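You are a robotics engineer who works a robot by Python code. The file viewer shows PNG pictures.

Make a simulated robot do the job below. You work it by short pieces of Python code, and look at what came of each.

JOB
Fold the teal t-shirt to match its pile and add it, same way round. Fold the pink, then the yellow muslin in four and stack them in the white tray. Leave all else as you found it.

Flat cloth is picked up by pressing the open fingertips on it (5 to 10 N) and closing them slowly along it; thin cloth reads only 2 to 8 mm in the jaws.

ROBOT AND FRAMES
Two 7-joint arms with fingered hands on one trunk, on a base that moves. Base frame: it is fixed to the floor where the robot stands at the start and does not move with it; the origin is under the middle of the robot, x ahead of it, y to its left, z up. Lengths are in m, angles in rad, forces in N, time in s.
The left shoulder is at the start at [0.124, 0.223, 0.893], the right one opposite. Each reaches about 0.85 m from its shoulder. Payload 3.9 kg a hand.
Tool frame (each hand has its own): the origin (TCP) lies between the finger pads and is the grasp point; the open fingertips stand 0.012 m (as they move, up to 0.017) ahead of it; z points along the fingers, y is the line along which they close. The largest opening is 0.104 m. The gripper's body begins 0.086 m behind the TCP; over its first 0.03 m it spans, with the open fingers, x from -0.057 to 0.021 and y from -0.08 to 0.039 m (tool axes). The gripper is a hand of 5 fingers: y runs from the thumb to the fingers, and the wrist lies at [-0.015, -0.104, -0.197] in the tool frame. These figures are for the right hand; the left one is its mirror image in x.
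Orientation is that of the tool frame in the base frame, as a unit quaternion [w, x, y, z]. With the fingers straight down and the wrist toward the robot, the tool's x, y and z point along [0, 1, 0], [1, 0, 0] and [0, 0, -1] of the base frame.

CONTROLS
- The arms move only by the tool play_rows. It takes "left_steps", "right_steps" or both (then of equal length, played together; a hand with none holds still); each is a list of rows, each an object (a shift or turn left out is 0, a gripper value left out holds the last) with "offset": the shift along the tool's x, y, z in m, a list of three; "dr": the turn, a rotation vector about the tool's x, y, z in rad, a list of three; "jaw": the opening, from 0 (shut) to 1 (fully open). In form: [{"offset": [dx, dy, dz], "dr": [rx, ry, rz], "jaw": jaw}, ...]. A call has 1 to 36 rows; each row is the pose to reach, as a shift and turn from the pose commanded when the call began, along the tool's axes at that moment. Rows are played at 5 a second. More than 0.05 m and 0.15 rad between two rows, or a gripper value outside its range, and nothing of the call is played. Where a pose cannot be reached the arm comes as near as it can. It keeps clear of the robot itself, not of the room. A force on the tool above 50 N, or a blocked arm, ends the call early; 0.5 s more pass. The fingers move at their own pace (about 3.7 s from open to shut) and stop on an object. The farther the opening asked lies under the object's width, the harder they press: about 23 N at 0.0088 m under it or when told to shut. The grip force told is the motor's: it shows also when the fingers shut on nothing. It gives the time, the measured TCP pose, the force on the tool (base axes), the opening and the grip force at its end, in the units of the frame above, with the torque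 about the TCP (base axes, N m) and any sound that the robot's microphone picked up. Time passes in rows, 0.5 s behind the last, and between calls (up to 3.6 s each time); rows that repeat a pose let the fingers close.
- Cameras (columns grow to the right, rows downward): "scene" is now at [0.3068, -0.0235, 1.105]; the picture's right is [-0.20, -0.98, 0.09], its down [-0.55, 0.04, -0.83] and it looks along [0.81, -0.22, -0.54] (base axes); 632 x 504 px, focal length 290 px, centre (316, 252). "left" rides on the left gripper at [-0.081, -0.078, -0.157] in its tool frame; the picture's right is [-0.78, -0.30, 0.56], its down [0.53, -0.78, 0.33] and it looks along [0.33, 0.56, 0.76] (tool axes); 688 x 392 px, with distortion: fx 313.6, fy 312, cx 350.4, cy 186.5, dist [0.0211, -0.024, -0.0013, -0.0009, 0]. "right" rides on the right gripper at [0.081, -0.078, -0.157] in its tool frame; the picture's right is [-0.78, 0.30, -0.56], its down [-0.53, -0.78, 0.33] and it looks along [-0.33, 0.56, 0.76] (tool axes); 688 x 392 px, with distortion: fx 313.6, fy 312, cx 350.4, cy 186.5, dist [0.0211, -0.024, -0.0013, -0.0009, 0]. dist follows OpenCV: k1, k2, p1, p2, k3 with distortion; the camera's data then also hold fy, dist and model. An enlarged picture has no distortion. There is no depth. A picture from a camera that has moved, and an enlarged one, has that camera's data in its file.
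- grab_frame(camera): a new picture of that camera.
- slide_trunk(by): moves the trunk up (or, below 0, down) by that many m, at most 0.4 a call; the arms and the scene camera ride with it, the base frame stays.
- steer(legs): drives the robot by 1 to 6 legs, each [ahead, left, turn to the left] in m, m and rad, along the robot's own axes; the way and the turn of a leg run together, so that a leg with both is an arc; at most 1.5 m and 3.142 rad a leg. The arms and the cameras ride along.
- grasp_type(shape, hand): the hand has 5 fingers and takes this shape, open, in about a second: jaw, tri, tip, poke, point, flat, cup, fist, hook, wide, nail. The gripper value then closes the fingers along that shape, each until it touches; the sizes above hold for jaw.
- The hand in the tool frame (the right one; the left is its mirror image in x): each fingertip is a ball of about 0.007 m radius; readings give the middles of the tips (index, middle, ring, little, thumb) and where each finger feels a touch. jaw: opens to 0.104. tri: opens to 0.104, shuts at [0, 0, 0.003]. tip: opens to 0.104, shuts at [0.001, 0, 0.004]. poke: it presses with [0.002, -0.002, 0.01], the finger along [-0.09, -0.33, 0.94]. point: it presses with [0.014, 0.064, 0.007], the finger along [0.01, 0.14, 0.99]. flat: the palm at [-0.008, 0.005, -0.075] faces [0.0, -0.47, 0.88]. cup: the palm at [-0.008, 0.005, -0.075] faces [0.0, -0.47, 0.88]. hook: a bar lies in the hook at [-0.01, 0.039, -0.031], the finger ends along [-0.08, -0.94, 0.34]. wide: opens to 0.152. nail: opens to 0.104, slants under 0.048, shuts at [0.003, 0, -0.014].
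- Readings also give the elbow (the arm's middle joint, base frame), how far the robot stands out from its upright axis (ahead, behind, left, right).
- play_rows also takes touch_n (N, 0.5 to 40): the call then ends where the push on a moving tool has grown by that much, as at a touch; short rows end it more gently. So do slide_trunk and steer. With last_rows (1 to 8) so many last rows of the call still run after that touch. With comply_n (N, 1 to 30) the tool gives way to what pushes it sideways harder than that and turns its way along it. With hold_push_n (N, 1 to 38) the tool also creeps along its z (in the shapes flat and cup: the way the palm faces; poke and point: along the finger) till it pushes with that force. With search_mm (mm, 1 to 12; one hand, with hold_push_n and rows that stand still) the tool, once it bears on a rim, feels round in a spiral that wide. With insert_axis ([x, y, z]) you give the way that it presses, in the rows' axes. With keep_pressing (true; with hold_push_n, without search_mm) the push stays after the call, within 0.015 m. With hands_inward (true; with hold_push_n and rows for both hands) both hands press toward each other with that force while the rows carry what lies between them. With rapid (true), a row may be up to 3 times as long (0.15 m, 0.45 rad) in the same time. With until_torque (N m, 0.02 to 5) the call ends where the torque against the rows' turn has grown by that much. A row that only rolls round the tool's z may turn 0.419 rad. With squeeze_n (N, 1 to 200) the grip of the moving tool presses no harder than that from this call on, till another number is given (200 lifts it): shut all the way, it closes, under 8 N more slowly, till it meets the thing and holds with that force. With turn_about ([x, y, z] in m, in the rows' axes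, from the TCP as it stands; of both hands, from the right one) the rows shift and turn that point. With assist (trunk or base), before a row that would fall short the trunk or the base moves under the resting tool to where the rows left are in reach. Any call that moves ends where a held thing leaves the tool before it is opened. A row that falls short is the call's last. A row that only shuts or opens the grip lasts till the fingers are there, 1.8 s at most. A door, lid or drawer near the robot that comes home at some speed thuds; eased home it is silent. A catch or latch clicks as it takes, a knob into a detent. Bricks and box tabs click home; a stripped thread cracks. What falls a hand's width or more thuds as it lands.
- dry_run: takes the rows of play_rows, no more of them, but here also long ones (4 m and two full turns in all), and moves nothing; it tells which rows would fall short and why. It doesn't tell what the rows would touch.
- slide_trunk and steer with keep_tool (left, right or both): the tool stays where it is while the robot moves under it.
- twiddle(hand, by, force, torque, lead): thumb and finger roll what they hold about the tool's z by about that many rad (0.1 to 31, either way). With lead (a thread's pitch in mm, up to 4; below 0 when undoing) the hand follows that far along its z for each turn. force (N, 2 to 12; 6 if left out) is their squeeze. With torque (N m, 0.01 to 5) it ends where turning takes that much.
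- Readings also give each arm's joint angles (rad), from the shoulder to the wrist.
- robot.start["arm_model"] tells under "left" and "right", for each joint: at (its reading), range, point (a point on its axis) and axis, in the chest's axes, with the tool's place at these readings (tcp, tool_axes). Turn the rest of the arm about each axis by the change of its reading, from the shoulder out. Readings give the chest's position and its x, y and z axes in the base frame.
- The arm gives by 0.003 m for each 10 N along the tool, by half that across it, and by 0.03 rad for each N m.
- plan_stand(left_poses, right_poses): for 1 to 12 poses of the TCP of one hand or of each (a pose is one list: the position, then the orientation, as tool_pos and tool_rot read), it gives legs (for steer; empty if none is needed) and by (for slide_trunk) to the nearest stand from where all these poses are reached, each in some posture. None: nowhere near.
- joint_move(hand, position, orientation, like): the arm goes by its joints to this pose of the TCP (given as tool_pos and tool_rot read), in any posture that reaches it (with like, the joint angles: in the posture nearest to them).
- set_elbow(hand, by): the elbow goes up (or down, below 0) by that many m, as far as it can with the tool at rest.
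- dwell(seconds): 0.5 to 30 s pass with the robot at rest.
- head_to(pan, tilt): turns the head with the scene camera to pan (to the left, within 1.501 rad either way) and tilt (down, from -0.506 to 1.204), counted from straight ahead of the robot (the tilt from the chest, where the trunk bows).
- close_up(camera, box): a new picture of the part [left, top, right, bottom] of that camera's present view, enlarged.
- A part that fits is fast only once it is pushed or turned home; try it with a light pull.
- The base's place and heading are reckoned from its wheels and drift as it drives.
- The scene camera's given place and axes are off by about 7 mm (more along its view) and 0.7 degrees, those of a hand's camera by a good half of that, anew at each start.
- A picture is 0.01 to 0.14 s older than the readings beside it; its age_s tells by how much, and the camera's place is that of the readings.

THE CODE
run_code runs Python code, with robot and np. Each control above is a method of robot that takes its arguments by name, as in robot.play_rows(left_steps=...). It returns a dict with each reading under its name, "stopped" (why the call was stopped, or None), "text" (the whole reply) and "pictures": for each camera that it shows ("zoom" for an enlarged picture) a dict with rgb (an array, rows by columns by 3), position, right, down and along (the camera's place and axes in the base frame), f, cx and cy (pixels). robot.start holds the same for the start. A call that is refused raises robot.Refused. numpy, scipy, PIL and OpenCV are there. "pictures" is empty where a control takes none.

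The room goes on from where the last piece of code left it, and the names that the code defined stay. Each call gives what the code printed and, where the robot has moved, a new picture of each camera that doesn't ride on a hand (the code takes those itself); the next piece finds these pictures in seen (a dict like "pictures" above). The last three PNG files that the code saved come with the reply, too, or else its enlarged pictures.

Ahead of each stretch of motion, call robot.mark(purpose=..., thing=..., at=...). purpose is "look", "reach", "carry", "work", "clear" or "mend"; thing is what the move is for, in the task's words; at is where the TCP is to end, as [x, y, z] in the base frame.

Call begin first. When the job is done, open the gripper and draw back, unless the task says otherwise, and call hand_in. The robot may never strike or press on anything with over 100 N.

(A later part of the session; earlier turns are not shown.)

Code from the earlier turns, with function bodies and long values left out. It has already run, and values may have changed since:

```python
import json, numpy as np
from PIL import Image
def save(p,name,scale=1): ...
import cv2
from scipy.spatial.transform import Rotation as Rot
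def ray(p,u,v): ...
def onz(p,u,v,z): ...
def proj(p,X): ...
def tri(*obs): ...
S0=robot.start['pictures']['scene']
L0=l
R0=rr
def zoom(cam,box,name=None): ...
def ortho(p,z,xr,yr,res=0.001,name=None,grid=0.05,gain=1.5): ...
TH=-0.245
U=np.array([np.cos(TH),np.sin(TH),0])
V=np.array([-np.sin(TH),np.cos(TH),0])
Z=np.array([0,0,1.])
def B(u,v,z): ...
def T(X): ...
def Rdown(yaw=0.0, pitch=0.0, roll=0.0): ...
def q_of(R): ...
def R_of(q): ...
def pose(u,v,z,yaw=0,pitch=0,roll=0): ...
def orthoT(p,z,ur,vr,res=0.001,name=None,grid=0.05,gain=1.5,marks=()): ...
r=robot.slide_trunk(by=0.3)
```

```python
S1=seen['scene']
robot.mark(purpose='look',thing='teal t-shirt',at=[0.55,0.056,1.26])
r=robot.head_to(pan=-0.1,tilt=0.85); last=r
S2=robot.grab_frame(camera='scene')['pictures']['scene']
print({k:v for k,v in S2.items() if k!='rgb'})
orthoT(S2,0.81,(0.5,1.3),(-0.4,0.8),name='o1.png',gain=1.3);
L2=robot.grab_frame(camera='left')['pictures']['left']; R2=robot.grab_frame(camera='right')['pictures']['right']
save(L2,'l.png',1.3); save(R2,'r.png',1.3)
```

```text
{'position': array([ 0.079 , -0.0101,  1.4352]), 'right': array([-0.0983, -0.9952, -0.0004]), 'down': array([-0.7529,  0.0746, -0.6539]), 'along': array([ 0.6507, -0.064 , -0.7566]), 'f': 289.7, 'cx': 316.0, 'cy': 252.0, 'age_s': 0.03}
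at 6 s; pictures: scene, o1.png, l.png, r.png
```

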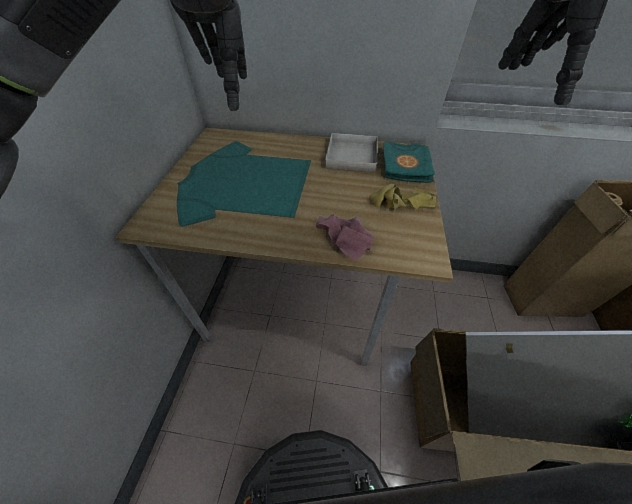

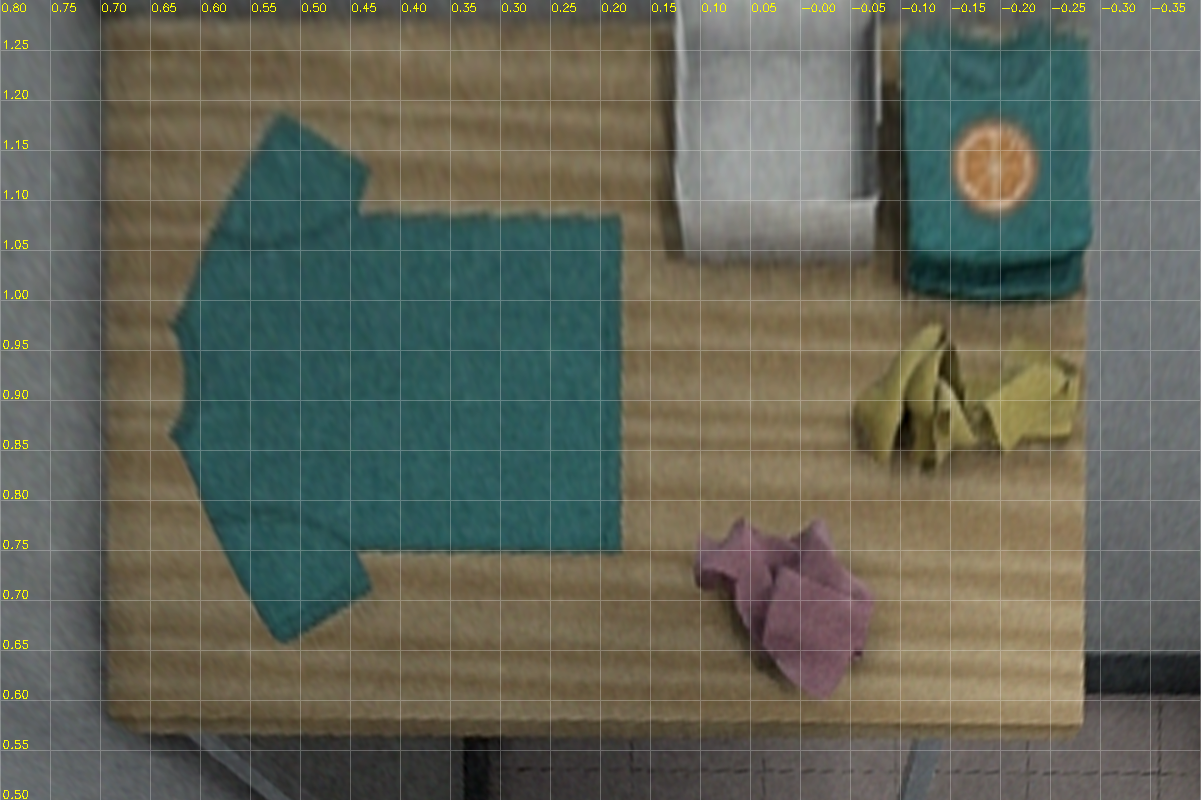

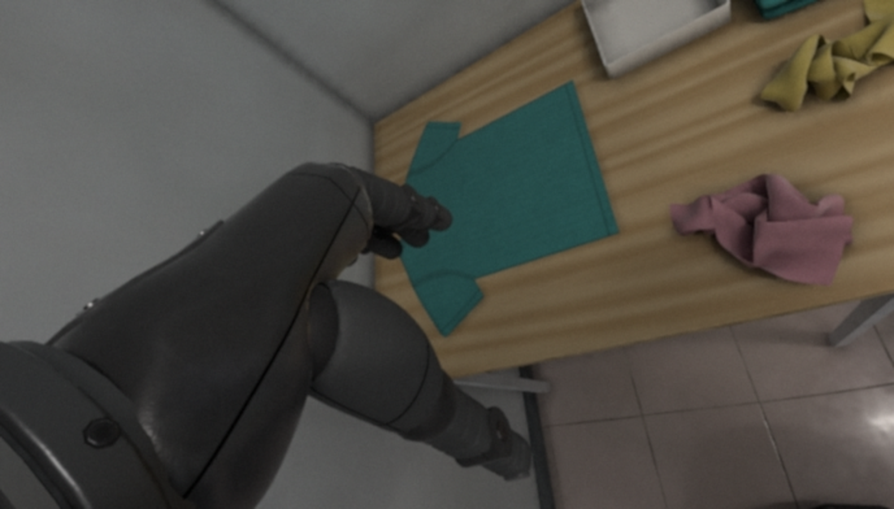

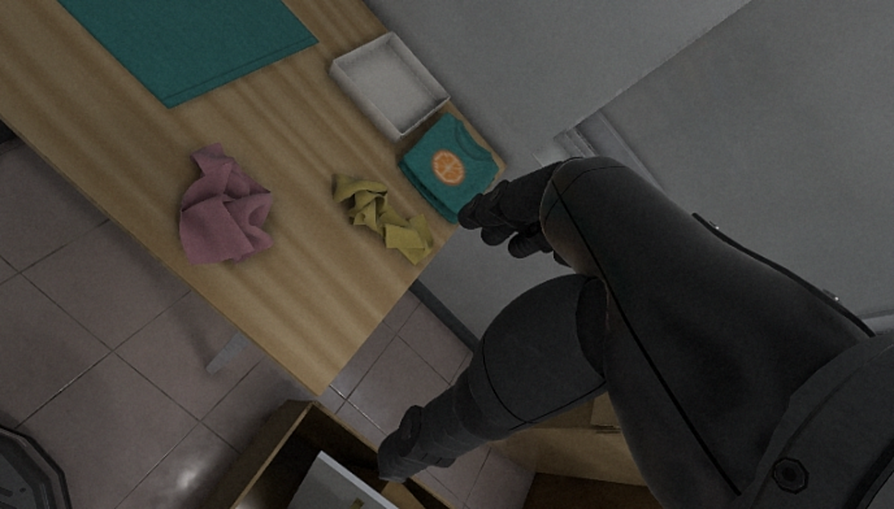

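```python
for uu in (1.0,1.1,1.2,1.3,1.4,1.6):
    try:
        r=robot.plan_stand(right_poses=[pose(uu,0.0,0.86)]); print(uu,r['text'].replace('\n',' | '))
    except Exception as e: print(uu,e)
zp=zoom('scene',[320,115,445,215],'z1.png')
zq=zoom('right',[290,70,400,190],'z2.png')
ortho(S2,0.0,(-0.2,1.4),(-1.0,1.0),res=0.002,grid=0.1,name='o1.png',gain=2);
```

```text
1.0 legs: [[0.3, 0.0, 0.0]] | by: -0.2
1.1 legs: [[0.45, 0.0, 0.0]] | by: -0.1
1.2 legs: [[0.6, 0.0, 0.0]] | by: 0.0
1.3 legs: [[0.6, 0.075, 0.0], [0.0, 0.0, 0.262]] | by: 0.0
1.4 legs: [[0.825, -0.525, 0.0], [0.0, 0.0, 1.047]] | by: 0.0
1.6 legs: [[0.825, -0.525, 0.0], [0.0, 0.0, 1.047]] | by: 0.0
at 6 s; pictures: scene, z1.png, z2.png, o1.png
```

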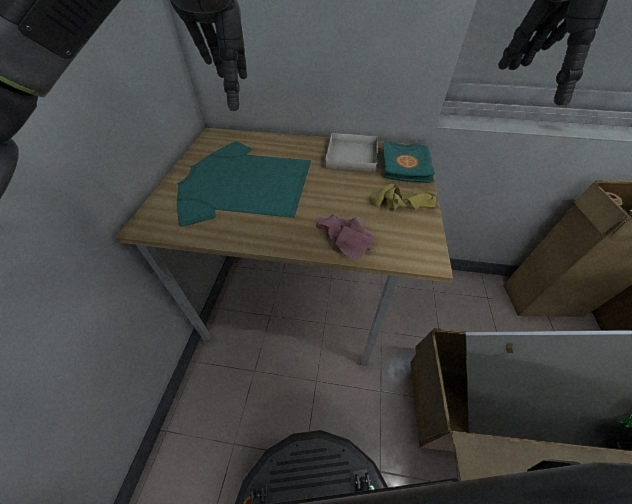

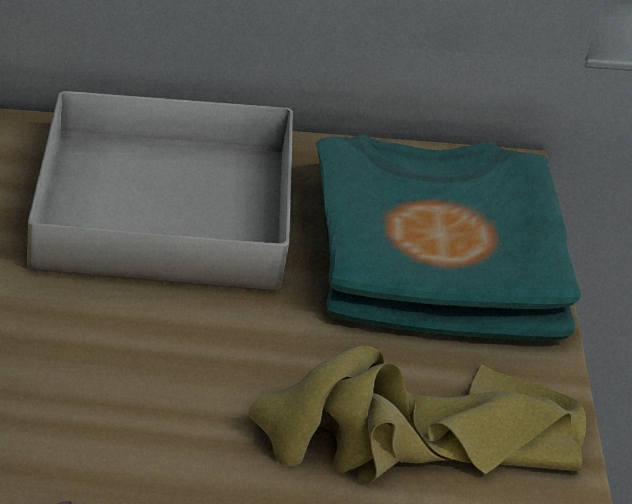

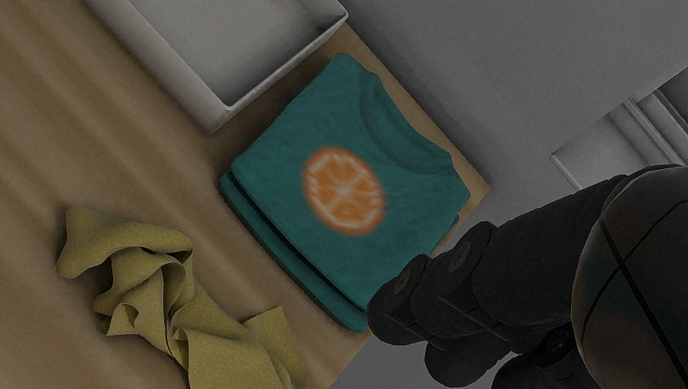

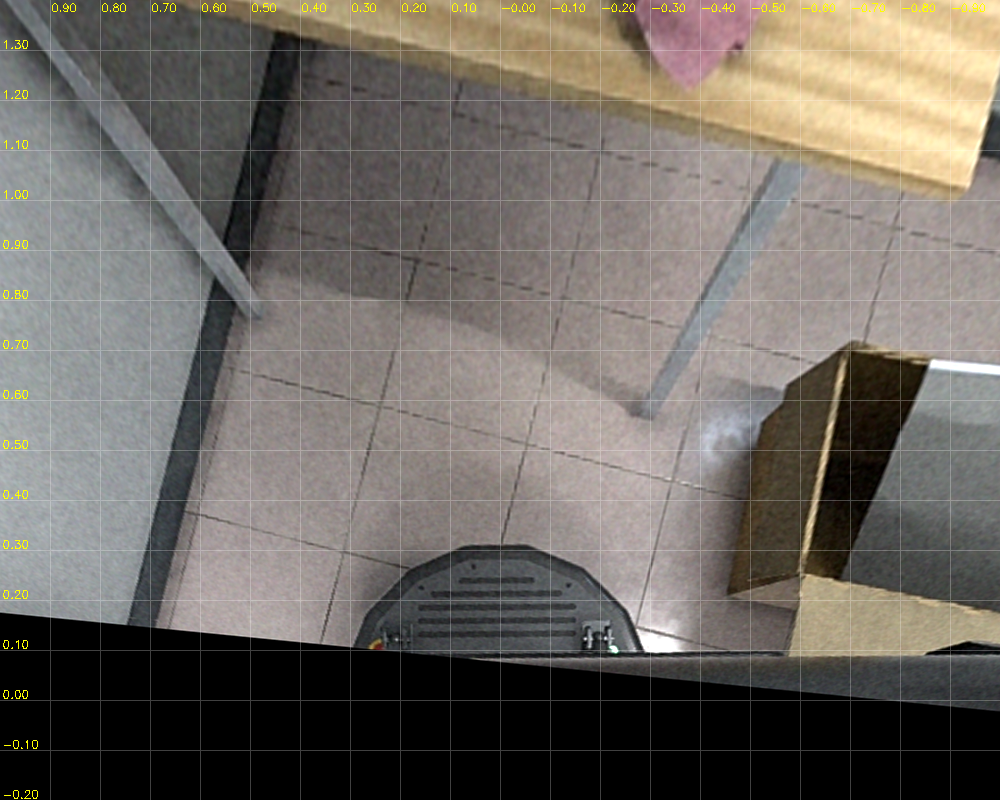

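```python
from scipy.optimize import least_squares
AM=robot.start['arm_model']
def fk(h,q,full=False):
    m=AM[h]; R=np.eye(3); t=np.zeros(3); pts=[]
    for i in range(7):
        a=np.array(m['axis'][i]); a=a/np.linalg.norm(a); p=np.array(m['point'][i])
        pts.append(R@p+t)
        Ri=Rot.from_rotvec(-a*(q[i]-m['at'][i])*SG).as_matrix()
        t=R@(p-Ri@p)+t; R=R@Ri
    P=R@np.array(m['tcp'])+t; Rt=R@np.array(m['tool_axes']).T
    return (P,Rt,np.array(pts)) if full else (P,Rt)
def chest(r): return np.array(r['chest position']),np.array(r['chest axes']).T
for SG in (1,-1):
    c,C=chest(last)
    for h in('left','right'):
        P,Rt,pts=fk(h,last[h+'_joint angles'],True); print(SG,h,c+C@P,last[h+'_tool_pos'],c+C@pts[3],last[h+'_elbow'])
def rows_for(h,poses,cur=None):
    # poses: list of (pos(base), R, jaw)
    p0,R0=cur if cur is not None else (np.array(last[h+'_tool_pos']),R_of(last[h+'_tool_rot']))
    out=[]
    for p,R,j in poses:
        d={'offset':[float(a) for a in R0.T@(np.array(p)-p0)],'dr':[float(a) for a in Rot.from_matrix(R0.T@R).as_rotvec()]}
        if j is not None: d['jaw']=float(j)
        out.append(d)
    return out
Rd=lambda yaw=0,pitch=0,roll=0: Rdown(yaw-TH,pitch,roll)
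r=robot.dry_run(left_steps=rows_for('left',[([0.4,0.3,1.0],Rd(),None),([0.2,0.3,0.825],Rd(),None),([0.4,0.3,0.825],Rd(),None),([0.6,0.3,0.825],Rd(),None),([0.66,0.3,0.825],Rd(),None),([0.72,0.3,0.825],Rd(),None)]))
print(r['text']); print(r.keys())
```

```text
1 left [0.1866 0.1075 1.4801] [0.5511, 0.056, 1.2641] [-0.0431  0.3993  1.5041] [0.325, 0.298, 1.298]
1 right [ 0.0869 -0.3386  1.4739] [0.4572, -0.3349, 1.2946] [-0.117  -0.5217  1.2825] [0.074, -0.466, 1.445]
-1 left [0.5485 0.0573 1.2656] [0.5511, 0.056, 1.2641] [0.3242 0.2969 1.2986] [0.325, 0.298, 1.298]
-1 right [ 0.4541 -0.3343  1.2958] [0.4572, -0.3349, 1.2946] [ 0.0723 -0.467   1.4444] [0.074, -0.466, 1.445]
left hand would fall short: row 6 (row 6: the arm is stretched; short by 0.015 m and 0.0 rad; the last pose is in reach with the trunk moved by -0.15 m; with assist the robot looks for a place from which the rows are in reach)
left fingertips at the last pose, as now bent (base frame): [[0.778, 0.292, 0.822], [0.779, 0.309, 0.821], [0.78, 0.326, 0.825], [0.777, 0.341, 0.844], [0.661, 0.299, 0.823]]
dict_keys(['stopped', 'text', 'left hand would fall short', 'left fingertips at the last pose, as now bent (base frame)', 'pictures'])
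at 6 s; pictures: scene
```

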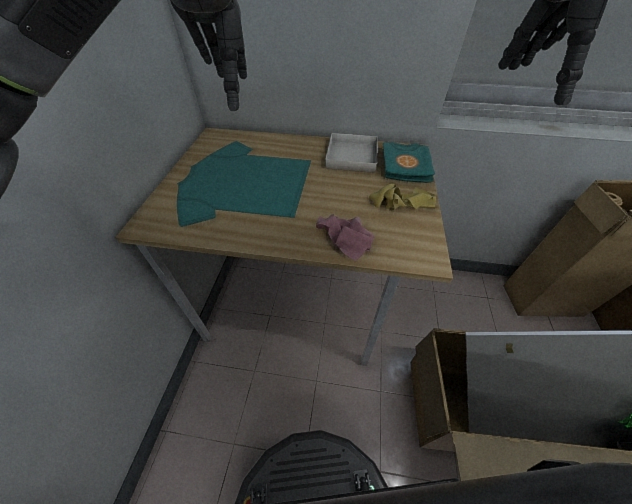

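```python
SG=-1
def leg_to(u,v,hd):
    x,y,h=last['robot x, y, heading']
    d=B(u,v,0)[:2]-np.array([x,y]); c,s=np.cos(h),np.sin(h)
    d=np.array([c*d[0]+s*d[1],-s*d[0]+c*d[1]]); th=TH+hd-h
    if abs(th)>1e-4:
        M=np.array([[np.sin(th),-(1-np.cos(th))],[1-np.cos(th),np.sin(th)]])/th; d=np.linalg.solve(M,d)
    return [float(d[0]),float(d[1]),float(th)]
def brief(r):
    s='t=%s stopped=%s'%(r.get('time'),r.get('stopped'))
    for h in('left','right'):
        if h+'_tool_pos' in r:
            s+='\n %s uvz=%s gap=%.4f grip=%s F=%s elbow=%s'%(h,T(r[h+'_tool_pos']),r[h+'_finger_gap'],r[h+'_grasp_force'],T(r[h+'_ft_force']).round(1),T(r[h+'_elbow']).round(3))
    if 'robot x, y, heading' in r:
        x,y,h=r['robot x, y, heading']; s+='\n base uv=%s hd=%.3f out=%s chest=%s'%(T([x,y,0])[:2],h-TH,r['stands out'],T(r['chest position']))
    known=set(robot.start.keys())
    for k in r:
        if k not in known and k not in('text','pictures'): s+='\n  %s: %s'%(k,r[k])
    print(s)
lg=leg_to(0.48,0.18,0); print(lg)
robot.mark(purpose='reach',thing='teal t-shirt',at=[float(a) for a in B(1.03,0.235,1.264)])
r=robot.steer(legs=[lg]); last=r; brief(r)
r=robot.head_to(pan=0.0,tilt=1.1); last=r
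S3=robot.grab_frame(camera='scene')['pictures']['scene']
orthoT(S3,0.81,(0.5,1.3),(-0.4,0.8),name='o1.png',gain=1.3);
```

```text
[0.4983421162054095, 0.11827226654697852, -0.244]
t=9.1 stopped=None
 left uvz=[1.0172 0.2347 1.2659] gap=0.1036 grip=0.1 F=[-0.1  0.1  0.1] elbow=[0.794 0.477 1.299]
 right uvz=[ 0.9241 -0.1566  1.2958] gap=0.1036 grip=0.2 F=[-0.3  0.   0. ] elbow=[ 0.544 -0.287  1.446]
 base uv=[0.4707 0.1776] hd=0.003 out=[0.62, 0.34, 0.37, 0.55] chest=[0.4411 0.1762 1.2334]
at 10 s; pictures: scene, o1.png
```

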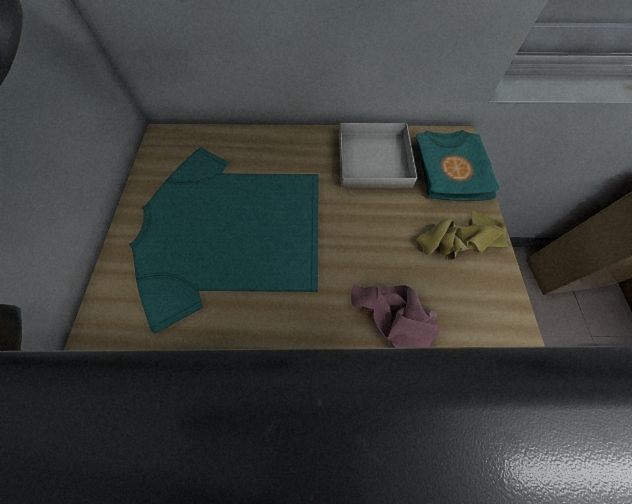

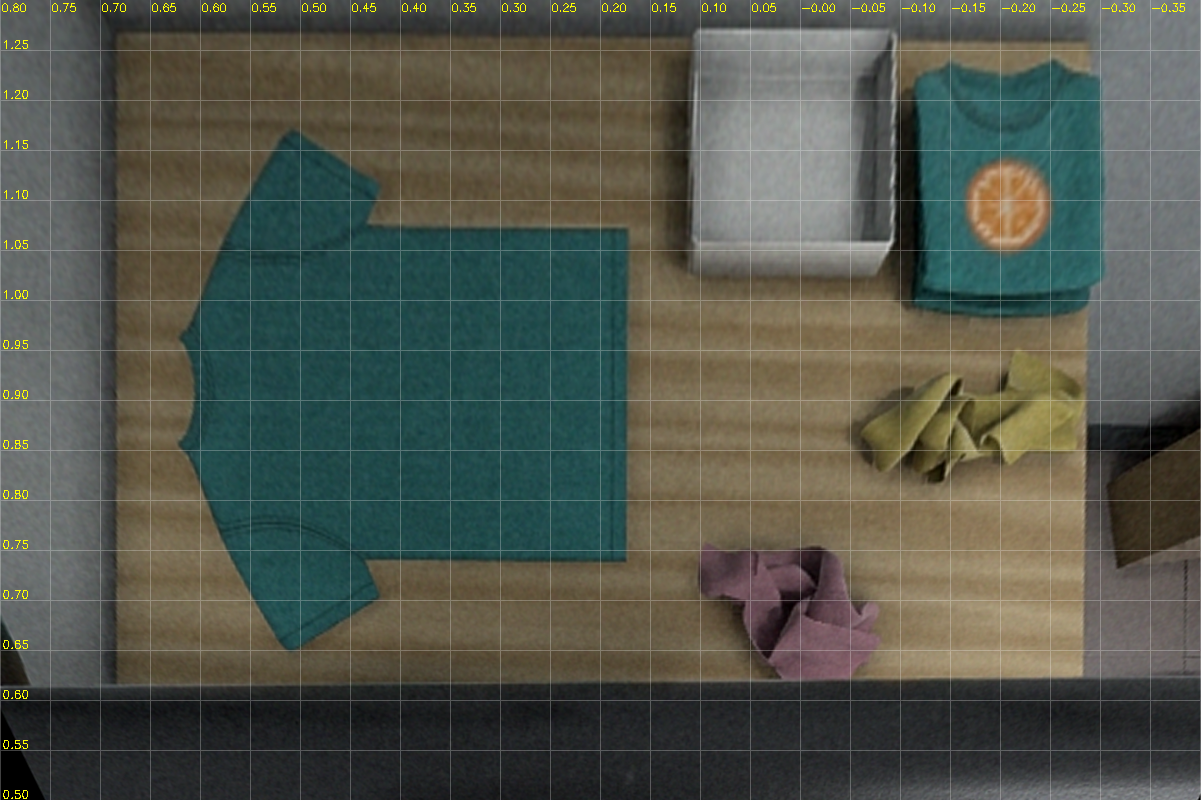

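```python
L3=robot.grab_frame(camera='left')['pictures']['left']; R3=robot.grab_frame(camera='right')['pictures']['right']
save(L3,'l.png',1.5); save(R3,'r.png',1.5)
zp3=zoom('scene',[400,115,515,207])
orthoT(zp3,0.843,(0.95,1.27),(-0.34,-0.06),res=0.0005,grid=0.02,name='o1.png');
```

```text
at 10 s; pictures: l.png, r.png, o1.png
```

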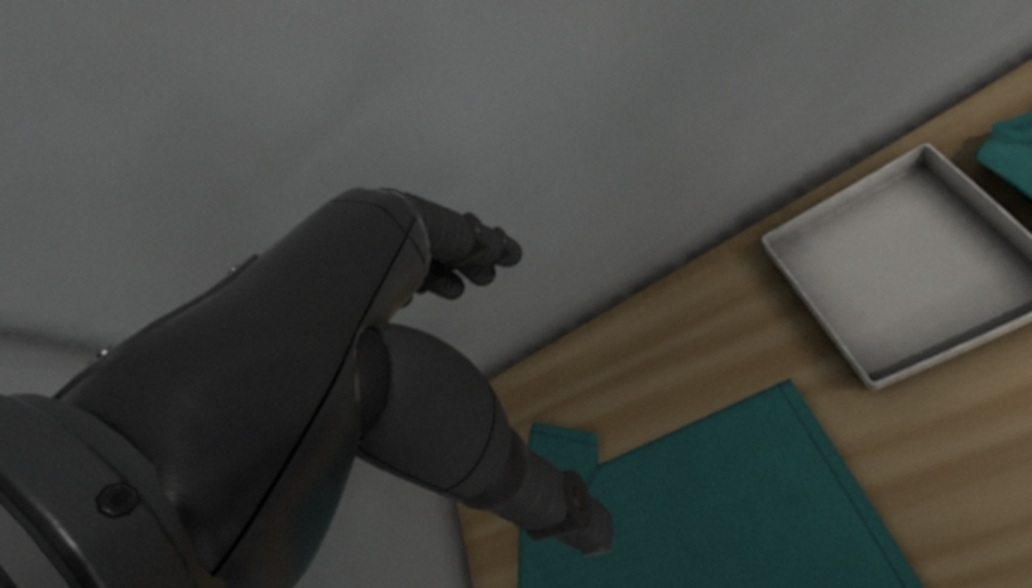

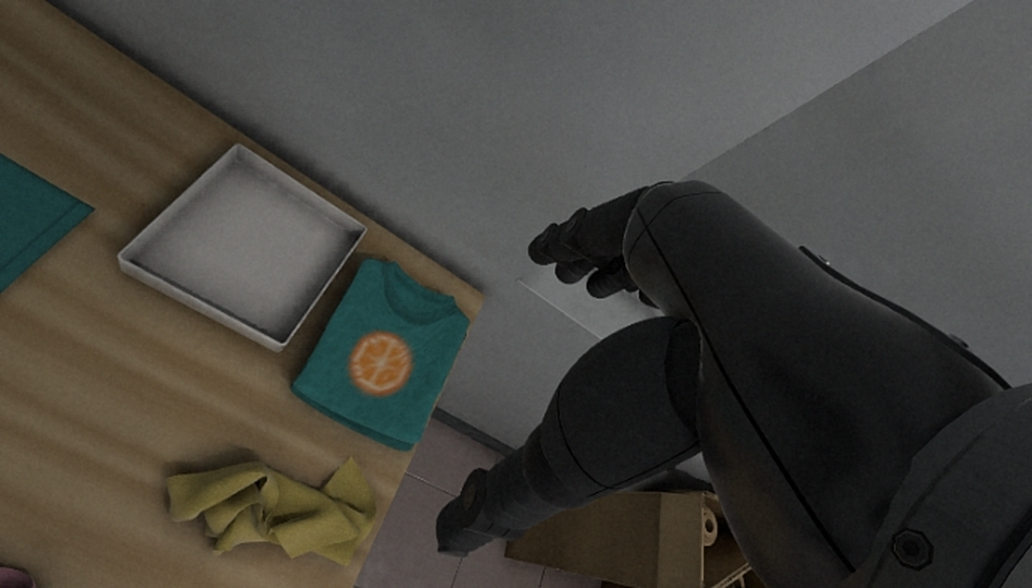

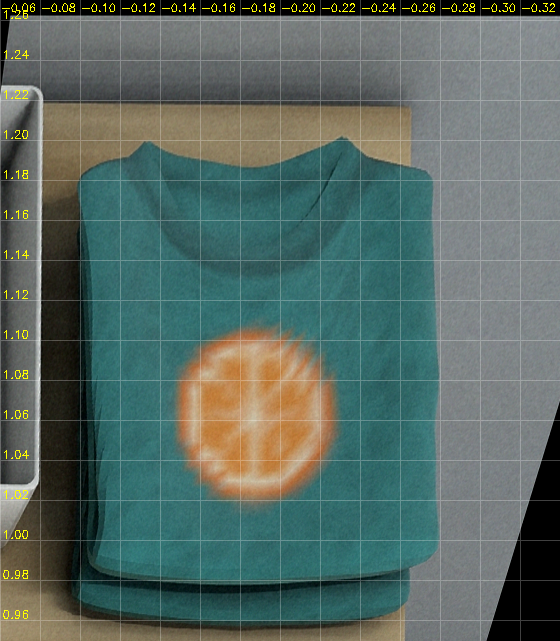

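```python
X,e=tri((S3,318.5,174),(L3,790/1.5,379/1.5),(R3,95/1.5,209/1.5)); print('hem far',T(X),e)
X,e=tri((S3,200.5,146.5),(L3,533/1.5,422/1.5)); print('sleeve far',T(X),e)
X,e=tri((S3,456.5,168),(R3,381/1.5,364/1.5)); print('orange',T(X),e)
X,e=tri((S3,339,123.5),(L3,763/1.5,238/1.5),(R3,238/1.5,144/1.5)); print('tray fl',T(X),e)
X,e=tri((S3,416.5,178),(R3,283/1.5,346/1.5)); print('tray nr',T(X),e)
X,e=tri((S3,476.5,125.5),(R3,485/1.5,292/1.5)); print('table fr',T(X),e)
def jac(h,q):
    P,R=fk(h,q); J=np.zeros((6,7))
    for i in range(7):
        q2=np.array(q,float); q2[i]+=1e-5; P2,R2=fk(h,q2)
        J[:3,i]=(P2-P)/1e-5; J[3:,i]=Rot.from_matrix(R2@R.T).as_rotvec()/1e-5
    return P,R,J
def sim(h,poses,q=None,ch=None,verbose=True):
    q=np.array(last[h+'_joint angles'] if q is None else q,float); c,C=chest(last) if ch is None else ch
    rg=np.array(AM[h]['range']); out=[]
    for p,R,_ in poses:
        pc=C.T@(np.array(p)-c); Rc=C.T@R
        for it in range(25):
            P,Rt,J=jac(h,q); e=np.r_[pc-P,0.3*Rot.from_matrix(Rc@Rt.T).as_rotvec()]; J[3:]*=0.3
            if np.linalg.norm(e)<3e-4: break
            w=np.clip(np.minimum(q-rg[:,0],rg[:,1]-q)/0.4,0.05,1); JW=J*w
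            dq=w*(J.T@np.linalg.solve(JW@J.T+1e-4*np.eye(6),e)); dq*=min(1,0.2/np.abs(dq).max())
            q=np.clip(q+dq,rg[:,0]+0.02,rg[:,1]-0.02)
        _,_,pts=fk(h,q,True); out.append((np.linalg.norm(e),T(c+C@pts[3]),T(c+C@pts[5]),q.copy()))
    if verbose:
        E=np.array([o[1] for o in out]); W=np.array([o[2] for o in out])
        print(h,'maxerr %.4f'%max(o[0] for o in out),'elbow max v %.3f min z %.3f'%(E[:,1].max(),E[:,2].min()),'wrist max v %.3f'%W[:,1].max(),'end elbow',E[-1].round(3),'q',q.round(2))
    return out
from scipy.spatial.transform import Slerp
from scipy.interpolate import PchipInterpolator
def cur(h): return np.array(last[h+'_tool_pos']),R_of(last[h+'_tool_rot'])
def W(u,v,z,yaw=0,pitch=0,roll=0,jaw=None): return (B(u,v,z),Rdown(yaw,pitch,roll),jaw)
def path(h,wps,n,start=None,ease=True):
    # smooth path through waypoints, n rows; timing by length
    p0,R0=cur(h) if start is None else start[:2]
    P=np.array([p0]+[w[0] for w in wps]); Rs=Rot.from_matrix([R0]+[w[1] for w in wps])
    d=np.maximum(np.linalg.norm(np.diff(P,axis=0),axis=1),0.3*(Rs[1:]*Rs[:-1].inv()).magnitude())+1e-4
    s=np.r_[0,np.cumsum(d)]/d.sum(); f=PchipInterpolator(s,P) ; sl=Slerp(s,Rs)
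    t=np.arange(1,n+1)/n
    if ease: t=t-0.5*np.sin(2*np.pi*t)/(2*np.pi)
    t=np.clip(t,0,1); out=[]
    for x in t:
        k=min(max(np.searchsorted(s,x)-1,0),len(wps)-1)
        out.append((f(x),sl(x).as_matrix(),wps[k][2]))
    return out
def chk(h,ps):
    p,R=cur(h); m=a=0
    for q_,R2,_ in ps:
        m=max(m,np.linalg.norm(q_-p)); a=max(a,Rot.from_matrix(R.T@R2).magnitude()); p,R=q_,R2
    return round(m,4),round(a,3)
PL=path('left',[W(0.80,0.44,1.02,jaw=0.3),W(0.68,0.50,0.875,jaw=0.3)],22)
PR=path('right',[W(0.82,0.12,1.02,jaw=0.3),W(0.77,0.205,0.875,jaw=0.3)],22)
print(chk('left',PL),chk('right',PR))
o=sim('left',PL); sim('right',PR);
print(robot.dry_run(left_steps=rows_for('left',PL),right_steps=rows_for('right',PR))['text'])
```

```text
hem far [1.0617 0.1651 0.8164] [0.0064, 0.0032, 0.0037]
sleeve far [1.1613 0.4978 0.8181] [0.0053, 0.0053]
orange [ 1.0522 -0.1868  0.8489] [0.006, 0.006]
tray fl [1.2107 0.1038 0.8527] [0.0102, 0.0063, 0.0044]
tray nr [ 1.0145 -0.0765  0.8543] [0.0057, 0.0057]
table fr [ 1.2424 -0.2908  0.8237] [0.001, 0.001]
(np.float64(0.0394), 0.0) (np.float64(0.0391), 0.0)
left maxerr 0.0801 elbow max v 0.729 min z 1.183 wrist max v 0.534 end elbow [0.465 0.728 1.26 ] q [ 0.53  1.72 -1.56  2.49 -0.15 -0.84  1.67]
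right maxerr 0.3355 elbow max v -0.213 min z 1.339 wrist max v 0.074 end elbow [ 0.741 -0.216  1.339] q [-1.13  2.55  0.93  2.45  0.66 -1.59  2.64]
left hand would fall short: row 13, 14, 15, 16, 17, 18, 19, 20, 21, 22 (row 13: joint 4 at its end (1 is at the shoulder); short by 0.01 m and 0.0 rad; no clear posture reaches the last pose from here; it does with the base -0.071 m ahead and 0.071 to the left; it does with the tool turned by [0.07, 0.262, 0.0] rad about the base axes; with assist the robot looks for a place from which the rows are in reach)
right hand would fall short: row 13, 14, 15, 16, 17, 18, 19, 20, 21, 22 (row 13: joint 1, 2 at its end (1 is at the shoulder); short by 0.006 m and 0.0 rad; another posture of the arm reaches the last pose; with assist the robot looks for a place from which the rows are in reach)
left fingertips at the last pose, as now bent (base frame): [[0.835, 0.301, 0.872], [0.84, 0.317, 0.871], [0.846, 0.333, 0.875], [0.846, 0.349, 0.894], [0.723, 0.335, 0.873]]
right fingertips at the last pose, as now bent (base frame): [[0.853, 0.005, 0.873], [0.85, -0.012, 0.872], [0.846, -0.028, 0.876], [0.84, -0.042, 0.895], [0.738, 0.027, 0.874]]
at 10 s; pictures: scene
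```

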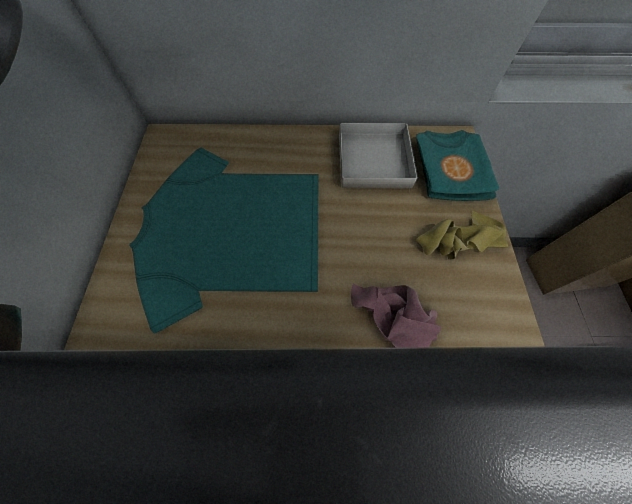

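```python
rng=np.random.default_rng(0)
def ik_all(h,w,ch=None,n=40,show=True):
    c,C=chest(last) if ch is None else ch
    pc=C.T@(w[0]-c); Rc=C.T@w[1]; rg=np.array(AM[h]['range']); res=[]
    for k in range(n):
        q=rg[:,0]+(rg[:,1]-rg[:,0])*rng.uniform(0.15,0.85,7)
        for it in range(60):
            P,Rt,J=jac2(h,q); e=np.r_[pc-P,0.3*Rot.from_matrix(Rc@Rt.T).as_rotvec()]; J[3:]*=0.3
            if np.linalg.norm(e)<5e-4: break
            dq=J.T@np.linalg.solve(J@J.T+2e-4*np.eye(6),e); dq*=min(1,0.5/np.abs(dq).max())
            q=np.clip(q+dq,rg[:,0]+0.03,rg[:,1]-0.03)
        if np.linalg.norm(e)<5e-4:
            pts=fk(h,q,True)[2]; res.append((float(np.minimum(q-rg[:,0],rg[:,1]-q).min()),T(c+C@pts[3]),q))
    res.sort(key=lambda a:a[1][2])
    if show:
        for m,E,q in res[::max(1,len(res)//10)]: print('  margin %.2f elbow'%m,E.round(3),'q',q.round(2))
    return res
def _rv(a,th):
    K=np.array([[0,-a[2],a[1]],[a[2],0,-a[0]],[-a[1],a[0],0]]); return np.eye(3)+np.sin(th)*K+(1-np.cos(th))*K@K
_AX={h:np.array(AM[h]['axis'])/np.linalg.norm(AM[h]['axis'],axis=1)[:,None] for h in AM}; _PT={h:np.array(AM[h]['point']) for h in AM}
def jac2(h,q):
    m=AM[h]; R=np.eye(3); t=np.zeros(3); ps=[]; ax=[]
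    for i in range(7):
        a=_AX[h][i]; p=_PT[h][i]; ps.append(R@p+t); ax.append(R@a)
        Ri=_rv(a,q[i]-m['at'][i]); t=R@(p-Ri@p)+t; R=R@Ri
    P=R@np.array(m['tcp'])+t; Rt=R@np.array(m['tool_axes']).T; ax=np.array(ax)
    return P,Rt,np.vstack([np.cross(ax,P-np.array(ps)).T,ax.T])
jac=jac2
for h,w in [('left',W(1.135,0.50,0.83)),('left',W(0.88,0.50,0.85)),('right',W(1.04,0.2,0.83)),('right',W(0.95,0.2,0.85))]:
    print(h,T(w[0])); ik_all(h,w)
```

```text
left [1.135 0.5   0.83 ]
  margin 0.54 elbow [0.735 0.449 1.031] q [ 0.85  0.13  0.18  0.78  0.11 -1.   -0.27]
  margin 0.64 elbow [0.73  0.478 1.034] q [ 0.84  0.24 -0.09  0.78  0.31 -0.97 -0.13]
  margin 0.39 elbow [0.747 0.409 1.042] q [ 0.9  -0.01  0.58  0.78 -0.17 -0.99 -0.47]
  margin 0.74 elbow [0.728 0.514 1.05 ] q [ 0.89  0.38 -0.48  0.78  0.58 -0.9   0.04]
  margin 0.03 elbow [0.732 0.537 1.071] q [ 0.96  0.47 -0.8   0.77 -2.36  0.83 -2.97]
  margin 0.74 elbow [0.739 0.553 1.1  ] q [ 1.07  0.54 -1.17  0.78  1.   -0.73  0.28]
  margin 0.74 elbow [0.745 0.558 1.119] q [ 1.16  0.56 -1.41  0.78  1.15 -0.65  0.35]
  margin 0.74 elbow [0.753 0.559 1.14 ] q [ 1.25  0.56 -1.66  0.78  1.31 -0.57  0.4 ]
  margin 0.34 elbow [0.772 0.543 1.182] q [ 1.45  0.5  -2.23  0.78  1.76 -0.38  0.41]
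  margin 0.27 elbow [0.774 0.54  1.187] q [ 1.47  0.48 -2.3   0.78  1.83 -0.35  0.4 ]
  margin 0.03 elbow [0.807 0.407 1.201] q [ 1.53 -0.02  2.54  0.78  1.55  0.44  2.02]
  margin 0.03 elbow [0.783 0.524 1.202] q [ 1.53  0.42 -2.54  0.77  2.16 -0.27  0.27]
left [0.88 0.5  0.85]
  margin 0.43 elbow [0.524 0.418 0.908] q [ 0.08  0.03  0.37  2.03  0.22 -1.5  -0.31]
  margin 0.48 elbow [0.495 0.532 0.932] q [-0.01  0.4   0.11  2.03  0.4  -1.38  0.08]
  margin 0.03 elbow [0.494 0.555 0.944] q [-0.02  0.49  0.05  2.03 -2.72  1.34 -2.97]
  margin 0.48 elbow [0.495 0.607 0.978] q [-0.01  0.69 -0.09  2.03  0.49 -1.24  0.37]
  margin 0.48 elbow [0.499 0.63  0.999] q [ 0.01  0.78 -0.17  2.03  0.51 -1.19  0.47]
  margin 0.48 elbow [0.511 0.663 1.037] q [ 0.07  0.94 -0.33  2.03  0.54 -1.1   0.64]
  margin 0.26 elbow [0.556 0.705 1.135] q [ 0.59  1.24 -1.07  2.03 -2.61  0.9  -2.1 ]
  margin 0.23 elbow [0.573 0.708 1.164] q [ 0.92  1.27 -1.46  2.03 -2.63  0.84 -1.97]
  margin 0.48 elbow [0.585 0.708 1.182] q [ 1.16  1.27 -1.73  2.03  0.49 -0.8   1.26]
  margin 0.14 elbow [0.613 0.701 1.223] q [ 1.6   1.2  -2.27  2.03 -2.72  0.73 -1.65]
right [1.04 0.2  0.83]
  margin 0.03 elbow [0.667 0.053 0.981] q [ 0.58 -0.28 -0.37  1.16  2.83  1.21 -2.66]
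  margin 0.07 elbow [0.661 0.066 0.982] q [ 0.57 -0.33 -0.3   1.16 -0.37 -1.19  0.42]
  margin 0.03 elbow [0.655 0.078 0.984] q [ 0.55 -0.37 -0.22  1.16 -0.42 -1.17  0.37]
  margin 0.03 elbow [0.655 0.078 0.984] q [ 0.55 -0.37 -0.22  1.16 -0.42 -1.17  0.37]
  margin 0.03 elbow [0.655 0.078 0.984] q [ 0.55 -0.37 -0.22  1.16 -0.42 -1.17  0.37]
  margin 0.23 elbow [0.685 0.021 0.984] q [ 0.64 -0.17 -0.56  1.16 -0.16 -1.24  0.62]
  margin 0.30 elbow [ 0.698 -0.     0.991] q [ 0.69 -0.1  -0.69  1.16 -0.05 -1.25  0.72]
  margin 0.37 elbow [ 0.713 -0.019  1.002] q [ 0.75 -0.03 -0.83  1.16  0.05 -1.25  0.82]
  margin 0.18 elbow [ 0.767 -0.063  1.072] q [ 1.05  0.11 -1.4   1.16 -2.69  1.16 -1.95]
  margin 0.33 elbow [ 0.784 -0.064  1.109] q [ 1.19  0.12 -1.64  1.16 -2.53  1.08 -1.81]
  margin 0.51 elbow [ 0.792 -0.062  1.129] q [ 1.27  0.11 -1.77  1.16  0.69 -1.03  1.41]
right [0.95 0.2  0.85]
  margin 0.03 elbow [0.61  0.027 0.94 ] q [ 0.37 -0.19 -0.55  1.59  2.83  1.45 -2.6 ]
  margin 0.12 elbow [0.594 0.053 0.941] q [ 0.32 -0.28 -0.45  1.59 -0.39 -1.41  0.44]
  margin 0.03 elbow [0.58  0.08  0.946] q [ 0.28 -0.37 -0.36  1.59 -0.47 -1.36  0.33]
  margin 0.03 elbow [0.58  0.08  0.946] q [ 0.28 -0.37 -0.36  1.59 -0.47 -1.36  0.33]
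  margin 0.03 elbow [0.58  0.08  0.946] q [ 0.28 -0.37 -0.36  1.59 -0.47 -1.36  0.33]
  margin 0.49 elbow [ 0.679 -0.057  0.971] q [ 0.62  0.08 -0.93  1.59  0.02 -1.51  0.94]
  margin 0.50 elbow [ 0.685 -0.062  0.977] q [ 0.64  0.1  -0.97  1.59  0.05 -1.5   0.97]
  margin 0.52 elbow [ 0.709 -0.082  1.   ] q [ 0.76  0.17 -1.12  1.59  0.17 -1.49  1.11]
  margin 0.03 elbow [ 0.739 -0.098  1.037] q [ 0.91  0.22 -1.32  1.59 -2.83  1.45 -1.86]
  margin 0.06 elbow [ 0.744 -0.101  1.045] q [ 0.95  0.23 -1.37  1.59 -2.81  1.44 -1.83]
  margin 0.30 elbow [ 0.788 -0.101  1.13 ] q [ 1.27  0.23 -1.77  1.59 -2.56  1.29 -1.52]
  margin 0.36 elbow [ 0.809 -0.056  1.227] q [ 1.6   0.08 -2.21  1.59  0.81 -1.04  1.94]
at 10 s; pictures: none, as the robot has not moved
```

```python
def pick(h,w,qref):
    res=ik_all(h,w,show=False,n=40); res.sort(key=lambda a:np.linalg.norm(a[2]-qref)); return res[0]
def jsweep(h,q1,n=9):
    c,C=chest(last); q0=np.array(last[h+'_joint angles'])
    for t in np.linspace(0,1,n):
        P,R,pts=fk(h,q0+(q1-q0)*t,True); print('  tcp',T(c+C@P).round(3),'elbow',T(c+C@pts[3]).round(3),'wrist',T(c+C@pts[5]).round(3))
wl=W(1.11,0.49,0.95); wr=W(1.02,0.195,0.95)
ml,El,ql=pick('left',wl,np.array([0.95,0.25,-0.2,1.1,0.4,-1.3,-0.1])); print(ml,El,ql); jsweep('left',ql)
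mr,Er,qr=pick('right',wr,np.array([1.1,0.2,-1.25,1.4,0.5,-1.4,1.1])); print(mr,Er,qr); jsweep('right',qr)
zs=zoom('scene',[115,135,365,335])
orthoT(zs,0.818,(0.62,1.2),(0.12,0.7),res=0.0006,grid=0.02,name='o1.png');
```

```text
0.6251104267713314 [0.7259 0.4835 1.0316] [ 0.828   0.2562 -0.0415  1.2052  0.2653 -1.382  -0.0553]
  tcp [1.017 0.237 1.266] elbow [0.793 0.476 1.299] wrist [0.913 0.251 1.463]
  tcp [1.041 0.242 1.25 ] elbow [0.798 0.476 1.264] wrist [0.934 0.274 1.444]
  tcp [1.064 0.256 1.23 ] elbow [0.8   0.477 1.229] wrist [0.955 0.3   1.42 ]
  tcp [1.087 0.278 1.203] elbow [0.797 0.477 1.194] wrist [0.975 0.329 1.39 ]
  tcp [1.108 0.308 1.168] elbow [0.791 0.478 1.159] wrist [0.993 0.361 1.352]
  tcp [1.123 0.346 1.125] elbow [0.78  0.48  1.125] wrist [1.006 0.396 1.309]
  tcp [1.13  0.389 1.073] elbow [0.766 0.481 1.092] wrist [1.014 0.431 1.26 ]
  tcp [1.126 0.438 1.014] elbow [0.748 0.482 1.061] wrist [1.014 0.468 1.205]
  tcp [1.11 0.49 0.95] elbow [0.726 0.483 1.032] wrist [1.005 0.505 1.147]
0.4773943830555929 [ 0.7665 -0.0735  1.0735] [ 1.0395  0.1409 -1.0825  1.4574  0.4051 -1.5297  1.0243]
  tcp [ 0.924 -0.155  1.297] elbow [ 0.543 -0.287  1.446] wrist [ 0.819 -0.169  1.494]
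  tcp [ 0.91  -0.279  1.254] elbow [ 0.508 -0.339  1.378] wrist [ 0.798 -0.285  1.448]
  tcp [ 0.895 -0.35   1.166] elbow [ 0.495 -0.367  1.294] wrist [ 0.79  -0.357  1.364]
  tcp [ 0.897 -0.356  1.06 ] elbow [ 0.509 -0.371  1.207] wrist [ 0.807 -0.376  1.263]
  tcp [ 0.919 -0.301  0.963] elbow [ 0.547 -0.35   1.13 ] wrist [ 0.847 -0.336  1.172]
  tcp [ 0.955 -0.201  0.899] elbow [ 0.604 -0.305  1.074] wrist [ 0.898 -0.244  1.112]
  tcp [ 0.991 -0.075  0.878] elbow [ 0.667 -0.24   1.046] wrist [ 0.939 -0.115  1.092]
  tcp [1.016 0.061 0.897] elbow [ 0.725 -0.161  1.047] wrist [0.949 0.034 1.109]
  tcp [1.02  0.195 0.95 ] elbow [ 0.766 -0.073  1.073] wrist [0.916 0.18  1.147]
at 10 s; pictures: o1.png
```

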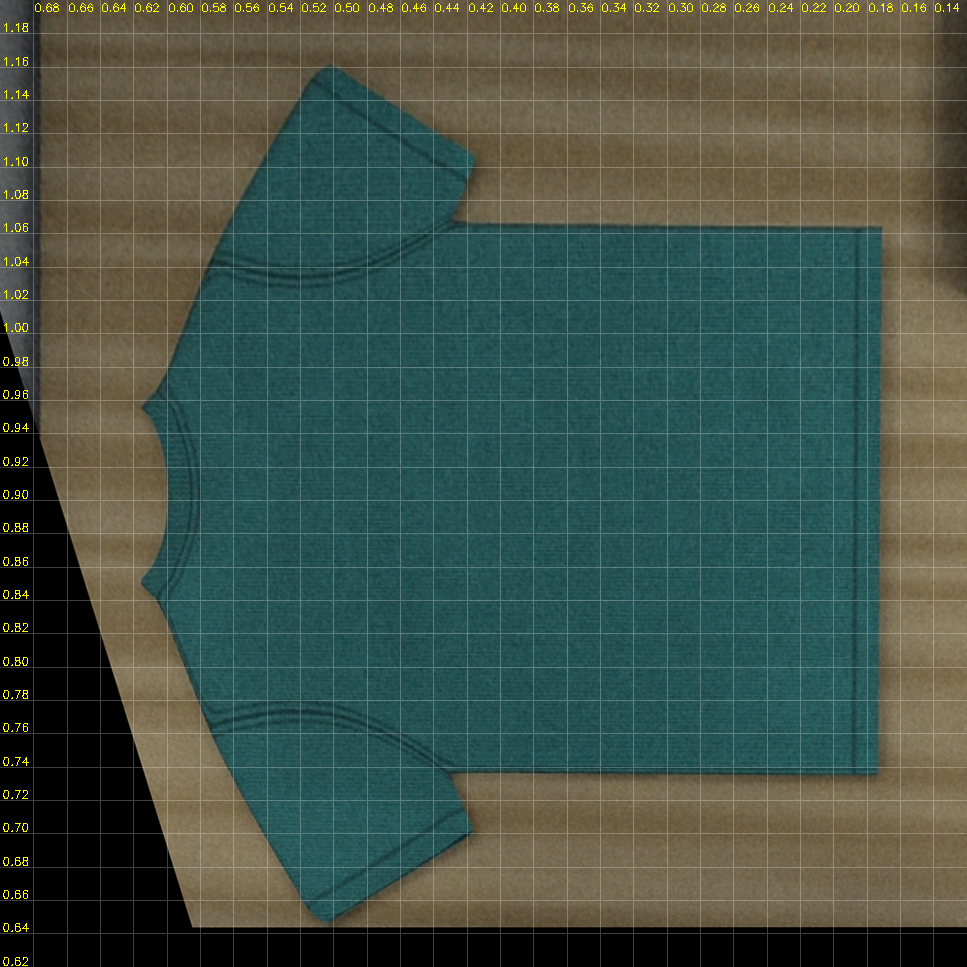

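```python
def jm(h,w,qref):
    global last
    m,E,q=pick(h,w,np.array(qref))
    r=robot.joint_move(hand=h,position=[float(a) for a in w[0]],orientation=q_of(w[1]),like=[float(a) for a in q]); last=r; brief(r); print(r[h+'_joint angles'],q.round(2)); return r
def mark(p,t,w): robot.mark(purpose=p,thing=t,at=[round(float(a),4) for a in w[0]])
def play(L=None,R=None,quiet=False,**kw):
    global last
    a={}
    if L is not None: a['left_steps']=rows_for('left',L)
    if R is not None: a['right_steps']=rows_for('right',R)
    r=robot.play_rows(**a,**kw); last=r
    if not quiet: brief(r)
    return r
wr=W(1.0,0.17,1.05); wl=W(1.10,0.47,1.02)
mark('reach','teal t-shirt',wr); jm('right',wr,[1.25,0.2,-1.0,1.5,0.5,-1.7,1.0])
mark('reach','teal t-shirt',wl); jm('left',wl,[0.95,0.25,-0.1,1.3,0.3,-1.6,-0.05])
PL=path('left',[W(1.128,0.495,0.875,jaw=0.29)],12); PR=path('right',[W(1.037,0.20,0.875,jaw=0.29)],12)
sim('left',PL); sim('right',PR)
mark('reach','teal t-shirt',PL[-1]); r=play(PL,PR)
print(r['left_fingertips'],r['right_fingertips'])
def cams():
    return [robot.grab_frame(camera=c)['pictures'][c] for c in('left','right','scene')]
L4,R4,S4=cams(); save(L4,'l.png',1.5); save(R4,'r.png',1.5)
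```

```text
t=15.3 stopped=None
 left uvz=[1.0198 0.2371 1.265 ] gap=0.1036 grip=0.1 F=[-0.2 -0.1  0. ] elbow=[0.794 0.477 1.299]
 right uvz=[0.9996 0.1699 1.0502] gap=0.1036 grip=0.0 F=[-0.2 -0.  -0.2] elbow=[ 0.783 -0.094  1.114]
 base uv=[0.4709 0.1777] hd=0.003 out=[0.63, 0.34, 0.38, 0.34] chest=[0.4444 0.1784 1.2333]
[1.166, 0.204, -0.981, 1.653, 0.543, -1.766, 1.007] [ 1.18  0.21 -1.    1.63  0.56 -1.75  1.02]
t=18.4 stopped=None
 left uvz=[1.1004 0.4699 1.0204] gap=0.1036 grip=0.0 F=[ 0.1  0.1 -0.1] elbow=[0.741 0.483 1.052]
 right uvz=[0.9998 0.1705 1.0499] gap=0.1036 grip=0.1 F=[-0.1  0.1 -0.3] elbow=[ 0.783 -0.094  1.114]
 base uv=[0.4709 0.1777] hd=0.003 out=[0.71, 0.34, 0.36, 0.34] chest=[0.4442 0.1791 1.2343]
[0.902, 0.257, -0.08, 1.339, 0.267, -1.574, 0.016] [ 0.91  0.25 -0.08  1.33  0.26 -1.57  0.01]
left maxerr 0.0003 elbow max v 0.484 min z 1.028 wrist max v 0.510 end elbow [0.725 0.481 1.028] q [ 0.82  0.24 -0.07  0.97  0.28 -1.14 -0.09]
right maxerr 0.0003 elbow max v -0.060 min z 1.052 wrist max v 0.185 end elbow [ 0.754 -0.06   1.052] q [ 0.96  0.11 -1.13  1.28  0.34 -1.33  1.03]
t=21.9 stopped=None
 left uvz=[1.1276 0.4948 0.8751] gap=0.0302 grip=0.0 F=[ 0.  -0.1 -0.1] elbow=[0.723 0.481 1.026]
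 right uvz=[1.0378 0.1995 0.8752] gap=0.0308 grip=0.0 F=[-0.1 -0.1 -0.2] elbow=[ 0.76  -0.067  1.059]
 base uv=[0.4709 0.1777] hd=0.003 out=[0.72, 0.34, 0.38, 0.32] chest=[0.4444 0.1795 1.2329]
  left joints allow a turn about the tool's z of: [0.698, -1.222]
  right joints allow a turn about the tool's z of: [1.047, -1.745]
[[-0.0064, 0.0228, 0.0038], [0.0107, 0.0212, 0.0042], [0.0269, 0.022, -0.0008], [0.0423, 0.0252, -0.0123], [0.0003, -0.0236, 0.0033]] [[0.0057, 0.0225, 0.0046], [-0.0108, 0.0219, 0.0024], [-0.0273, 0.0223, -0.0004], [-0.0429, 0.0255, -0.0118], [0.0004, -0.0229, 0.0027]]
at 22 s; pictures: scene, l.png, r.png
```

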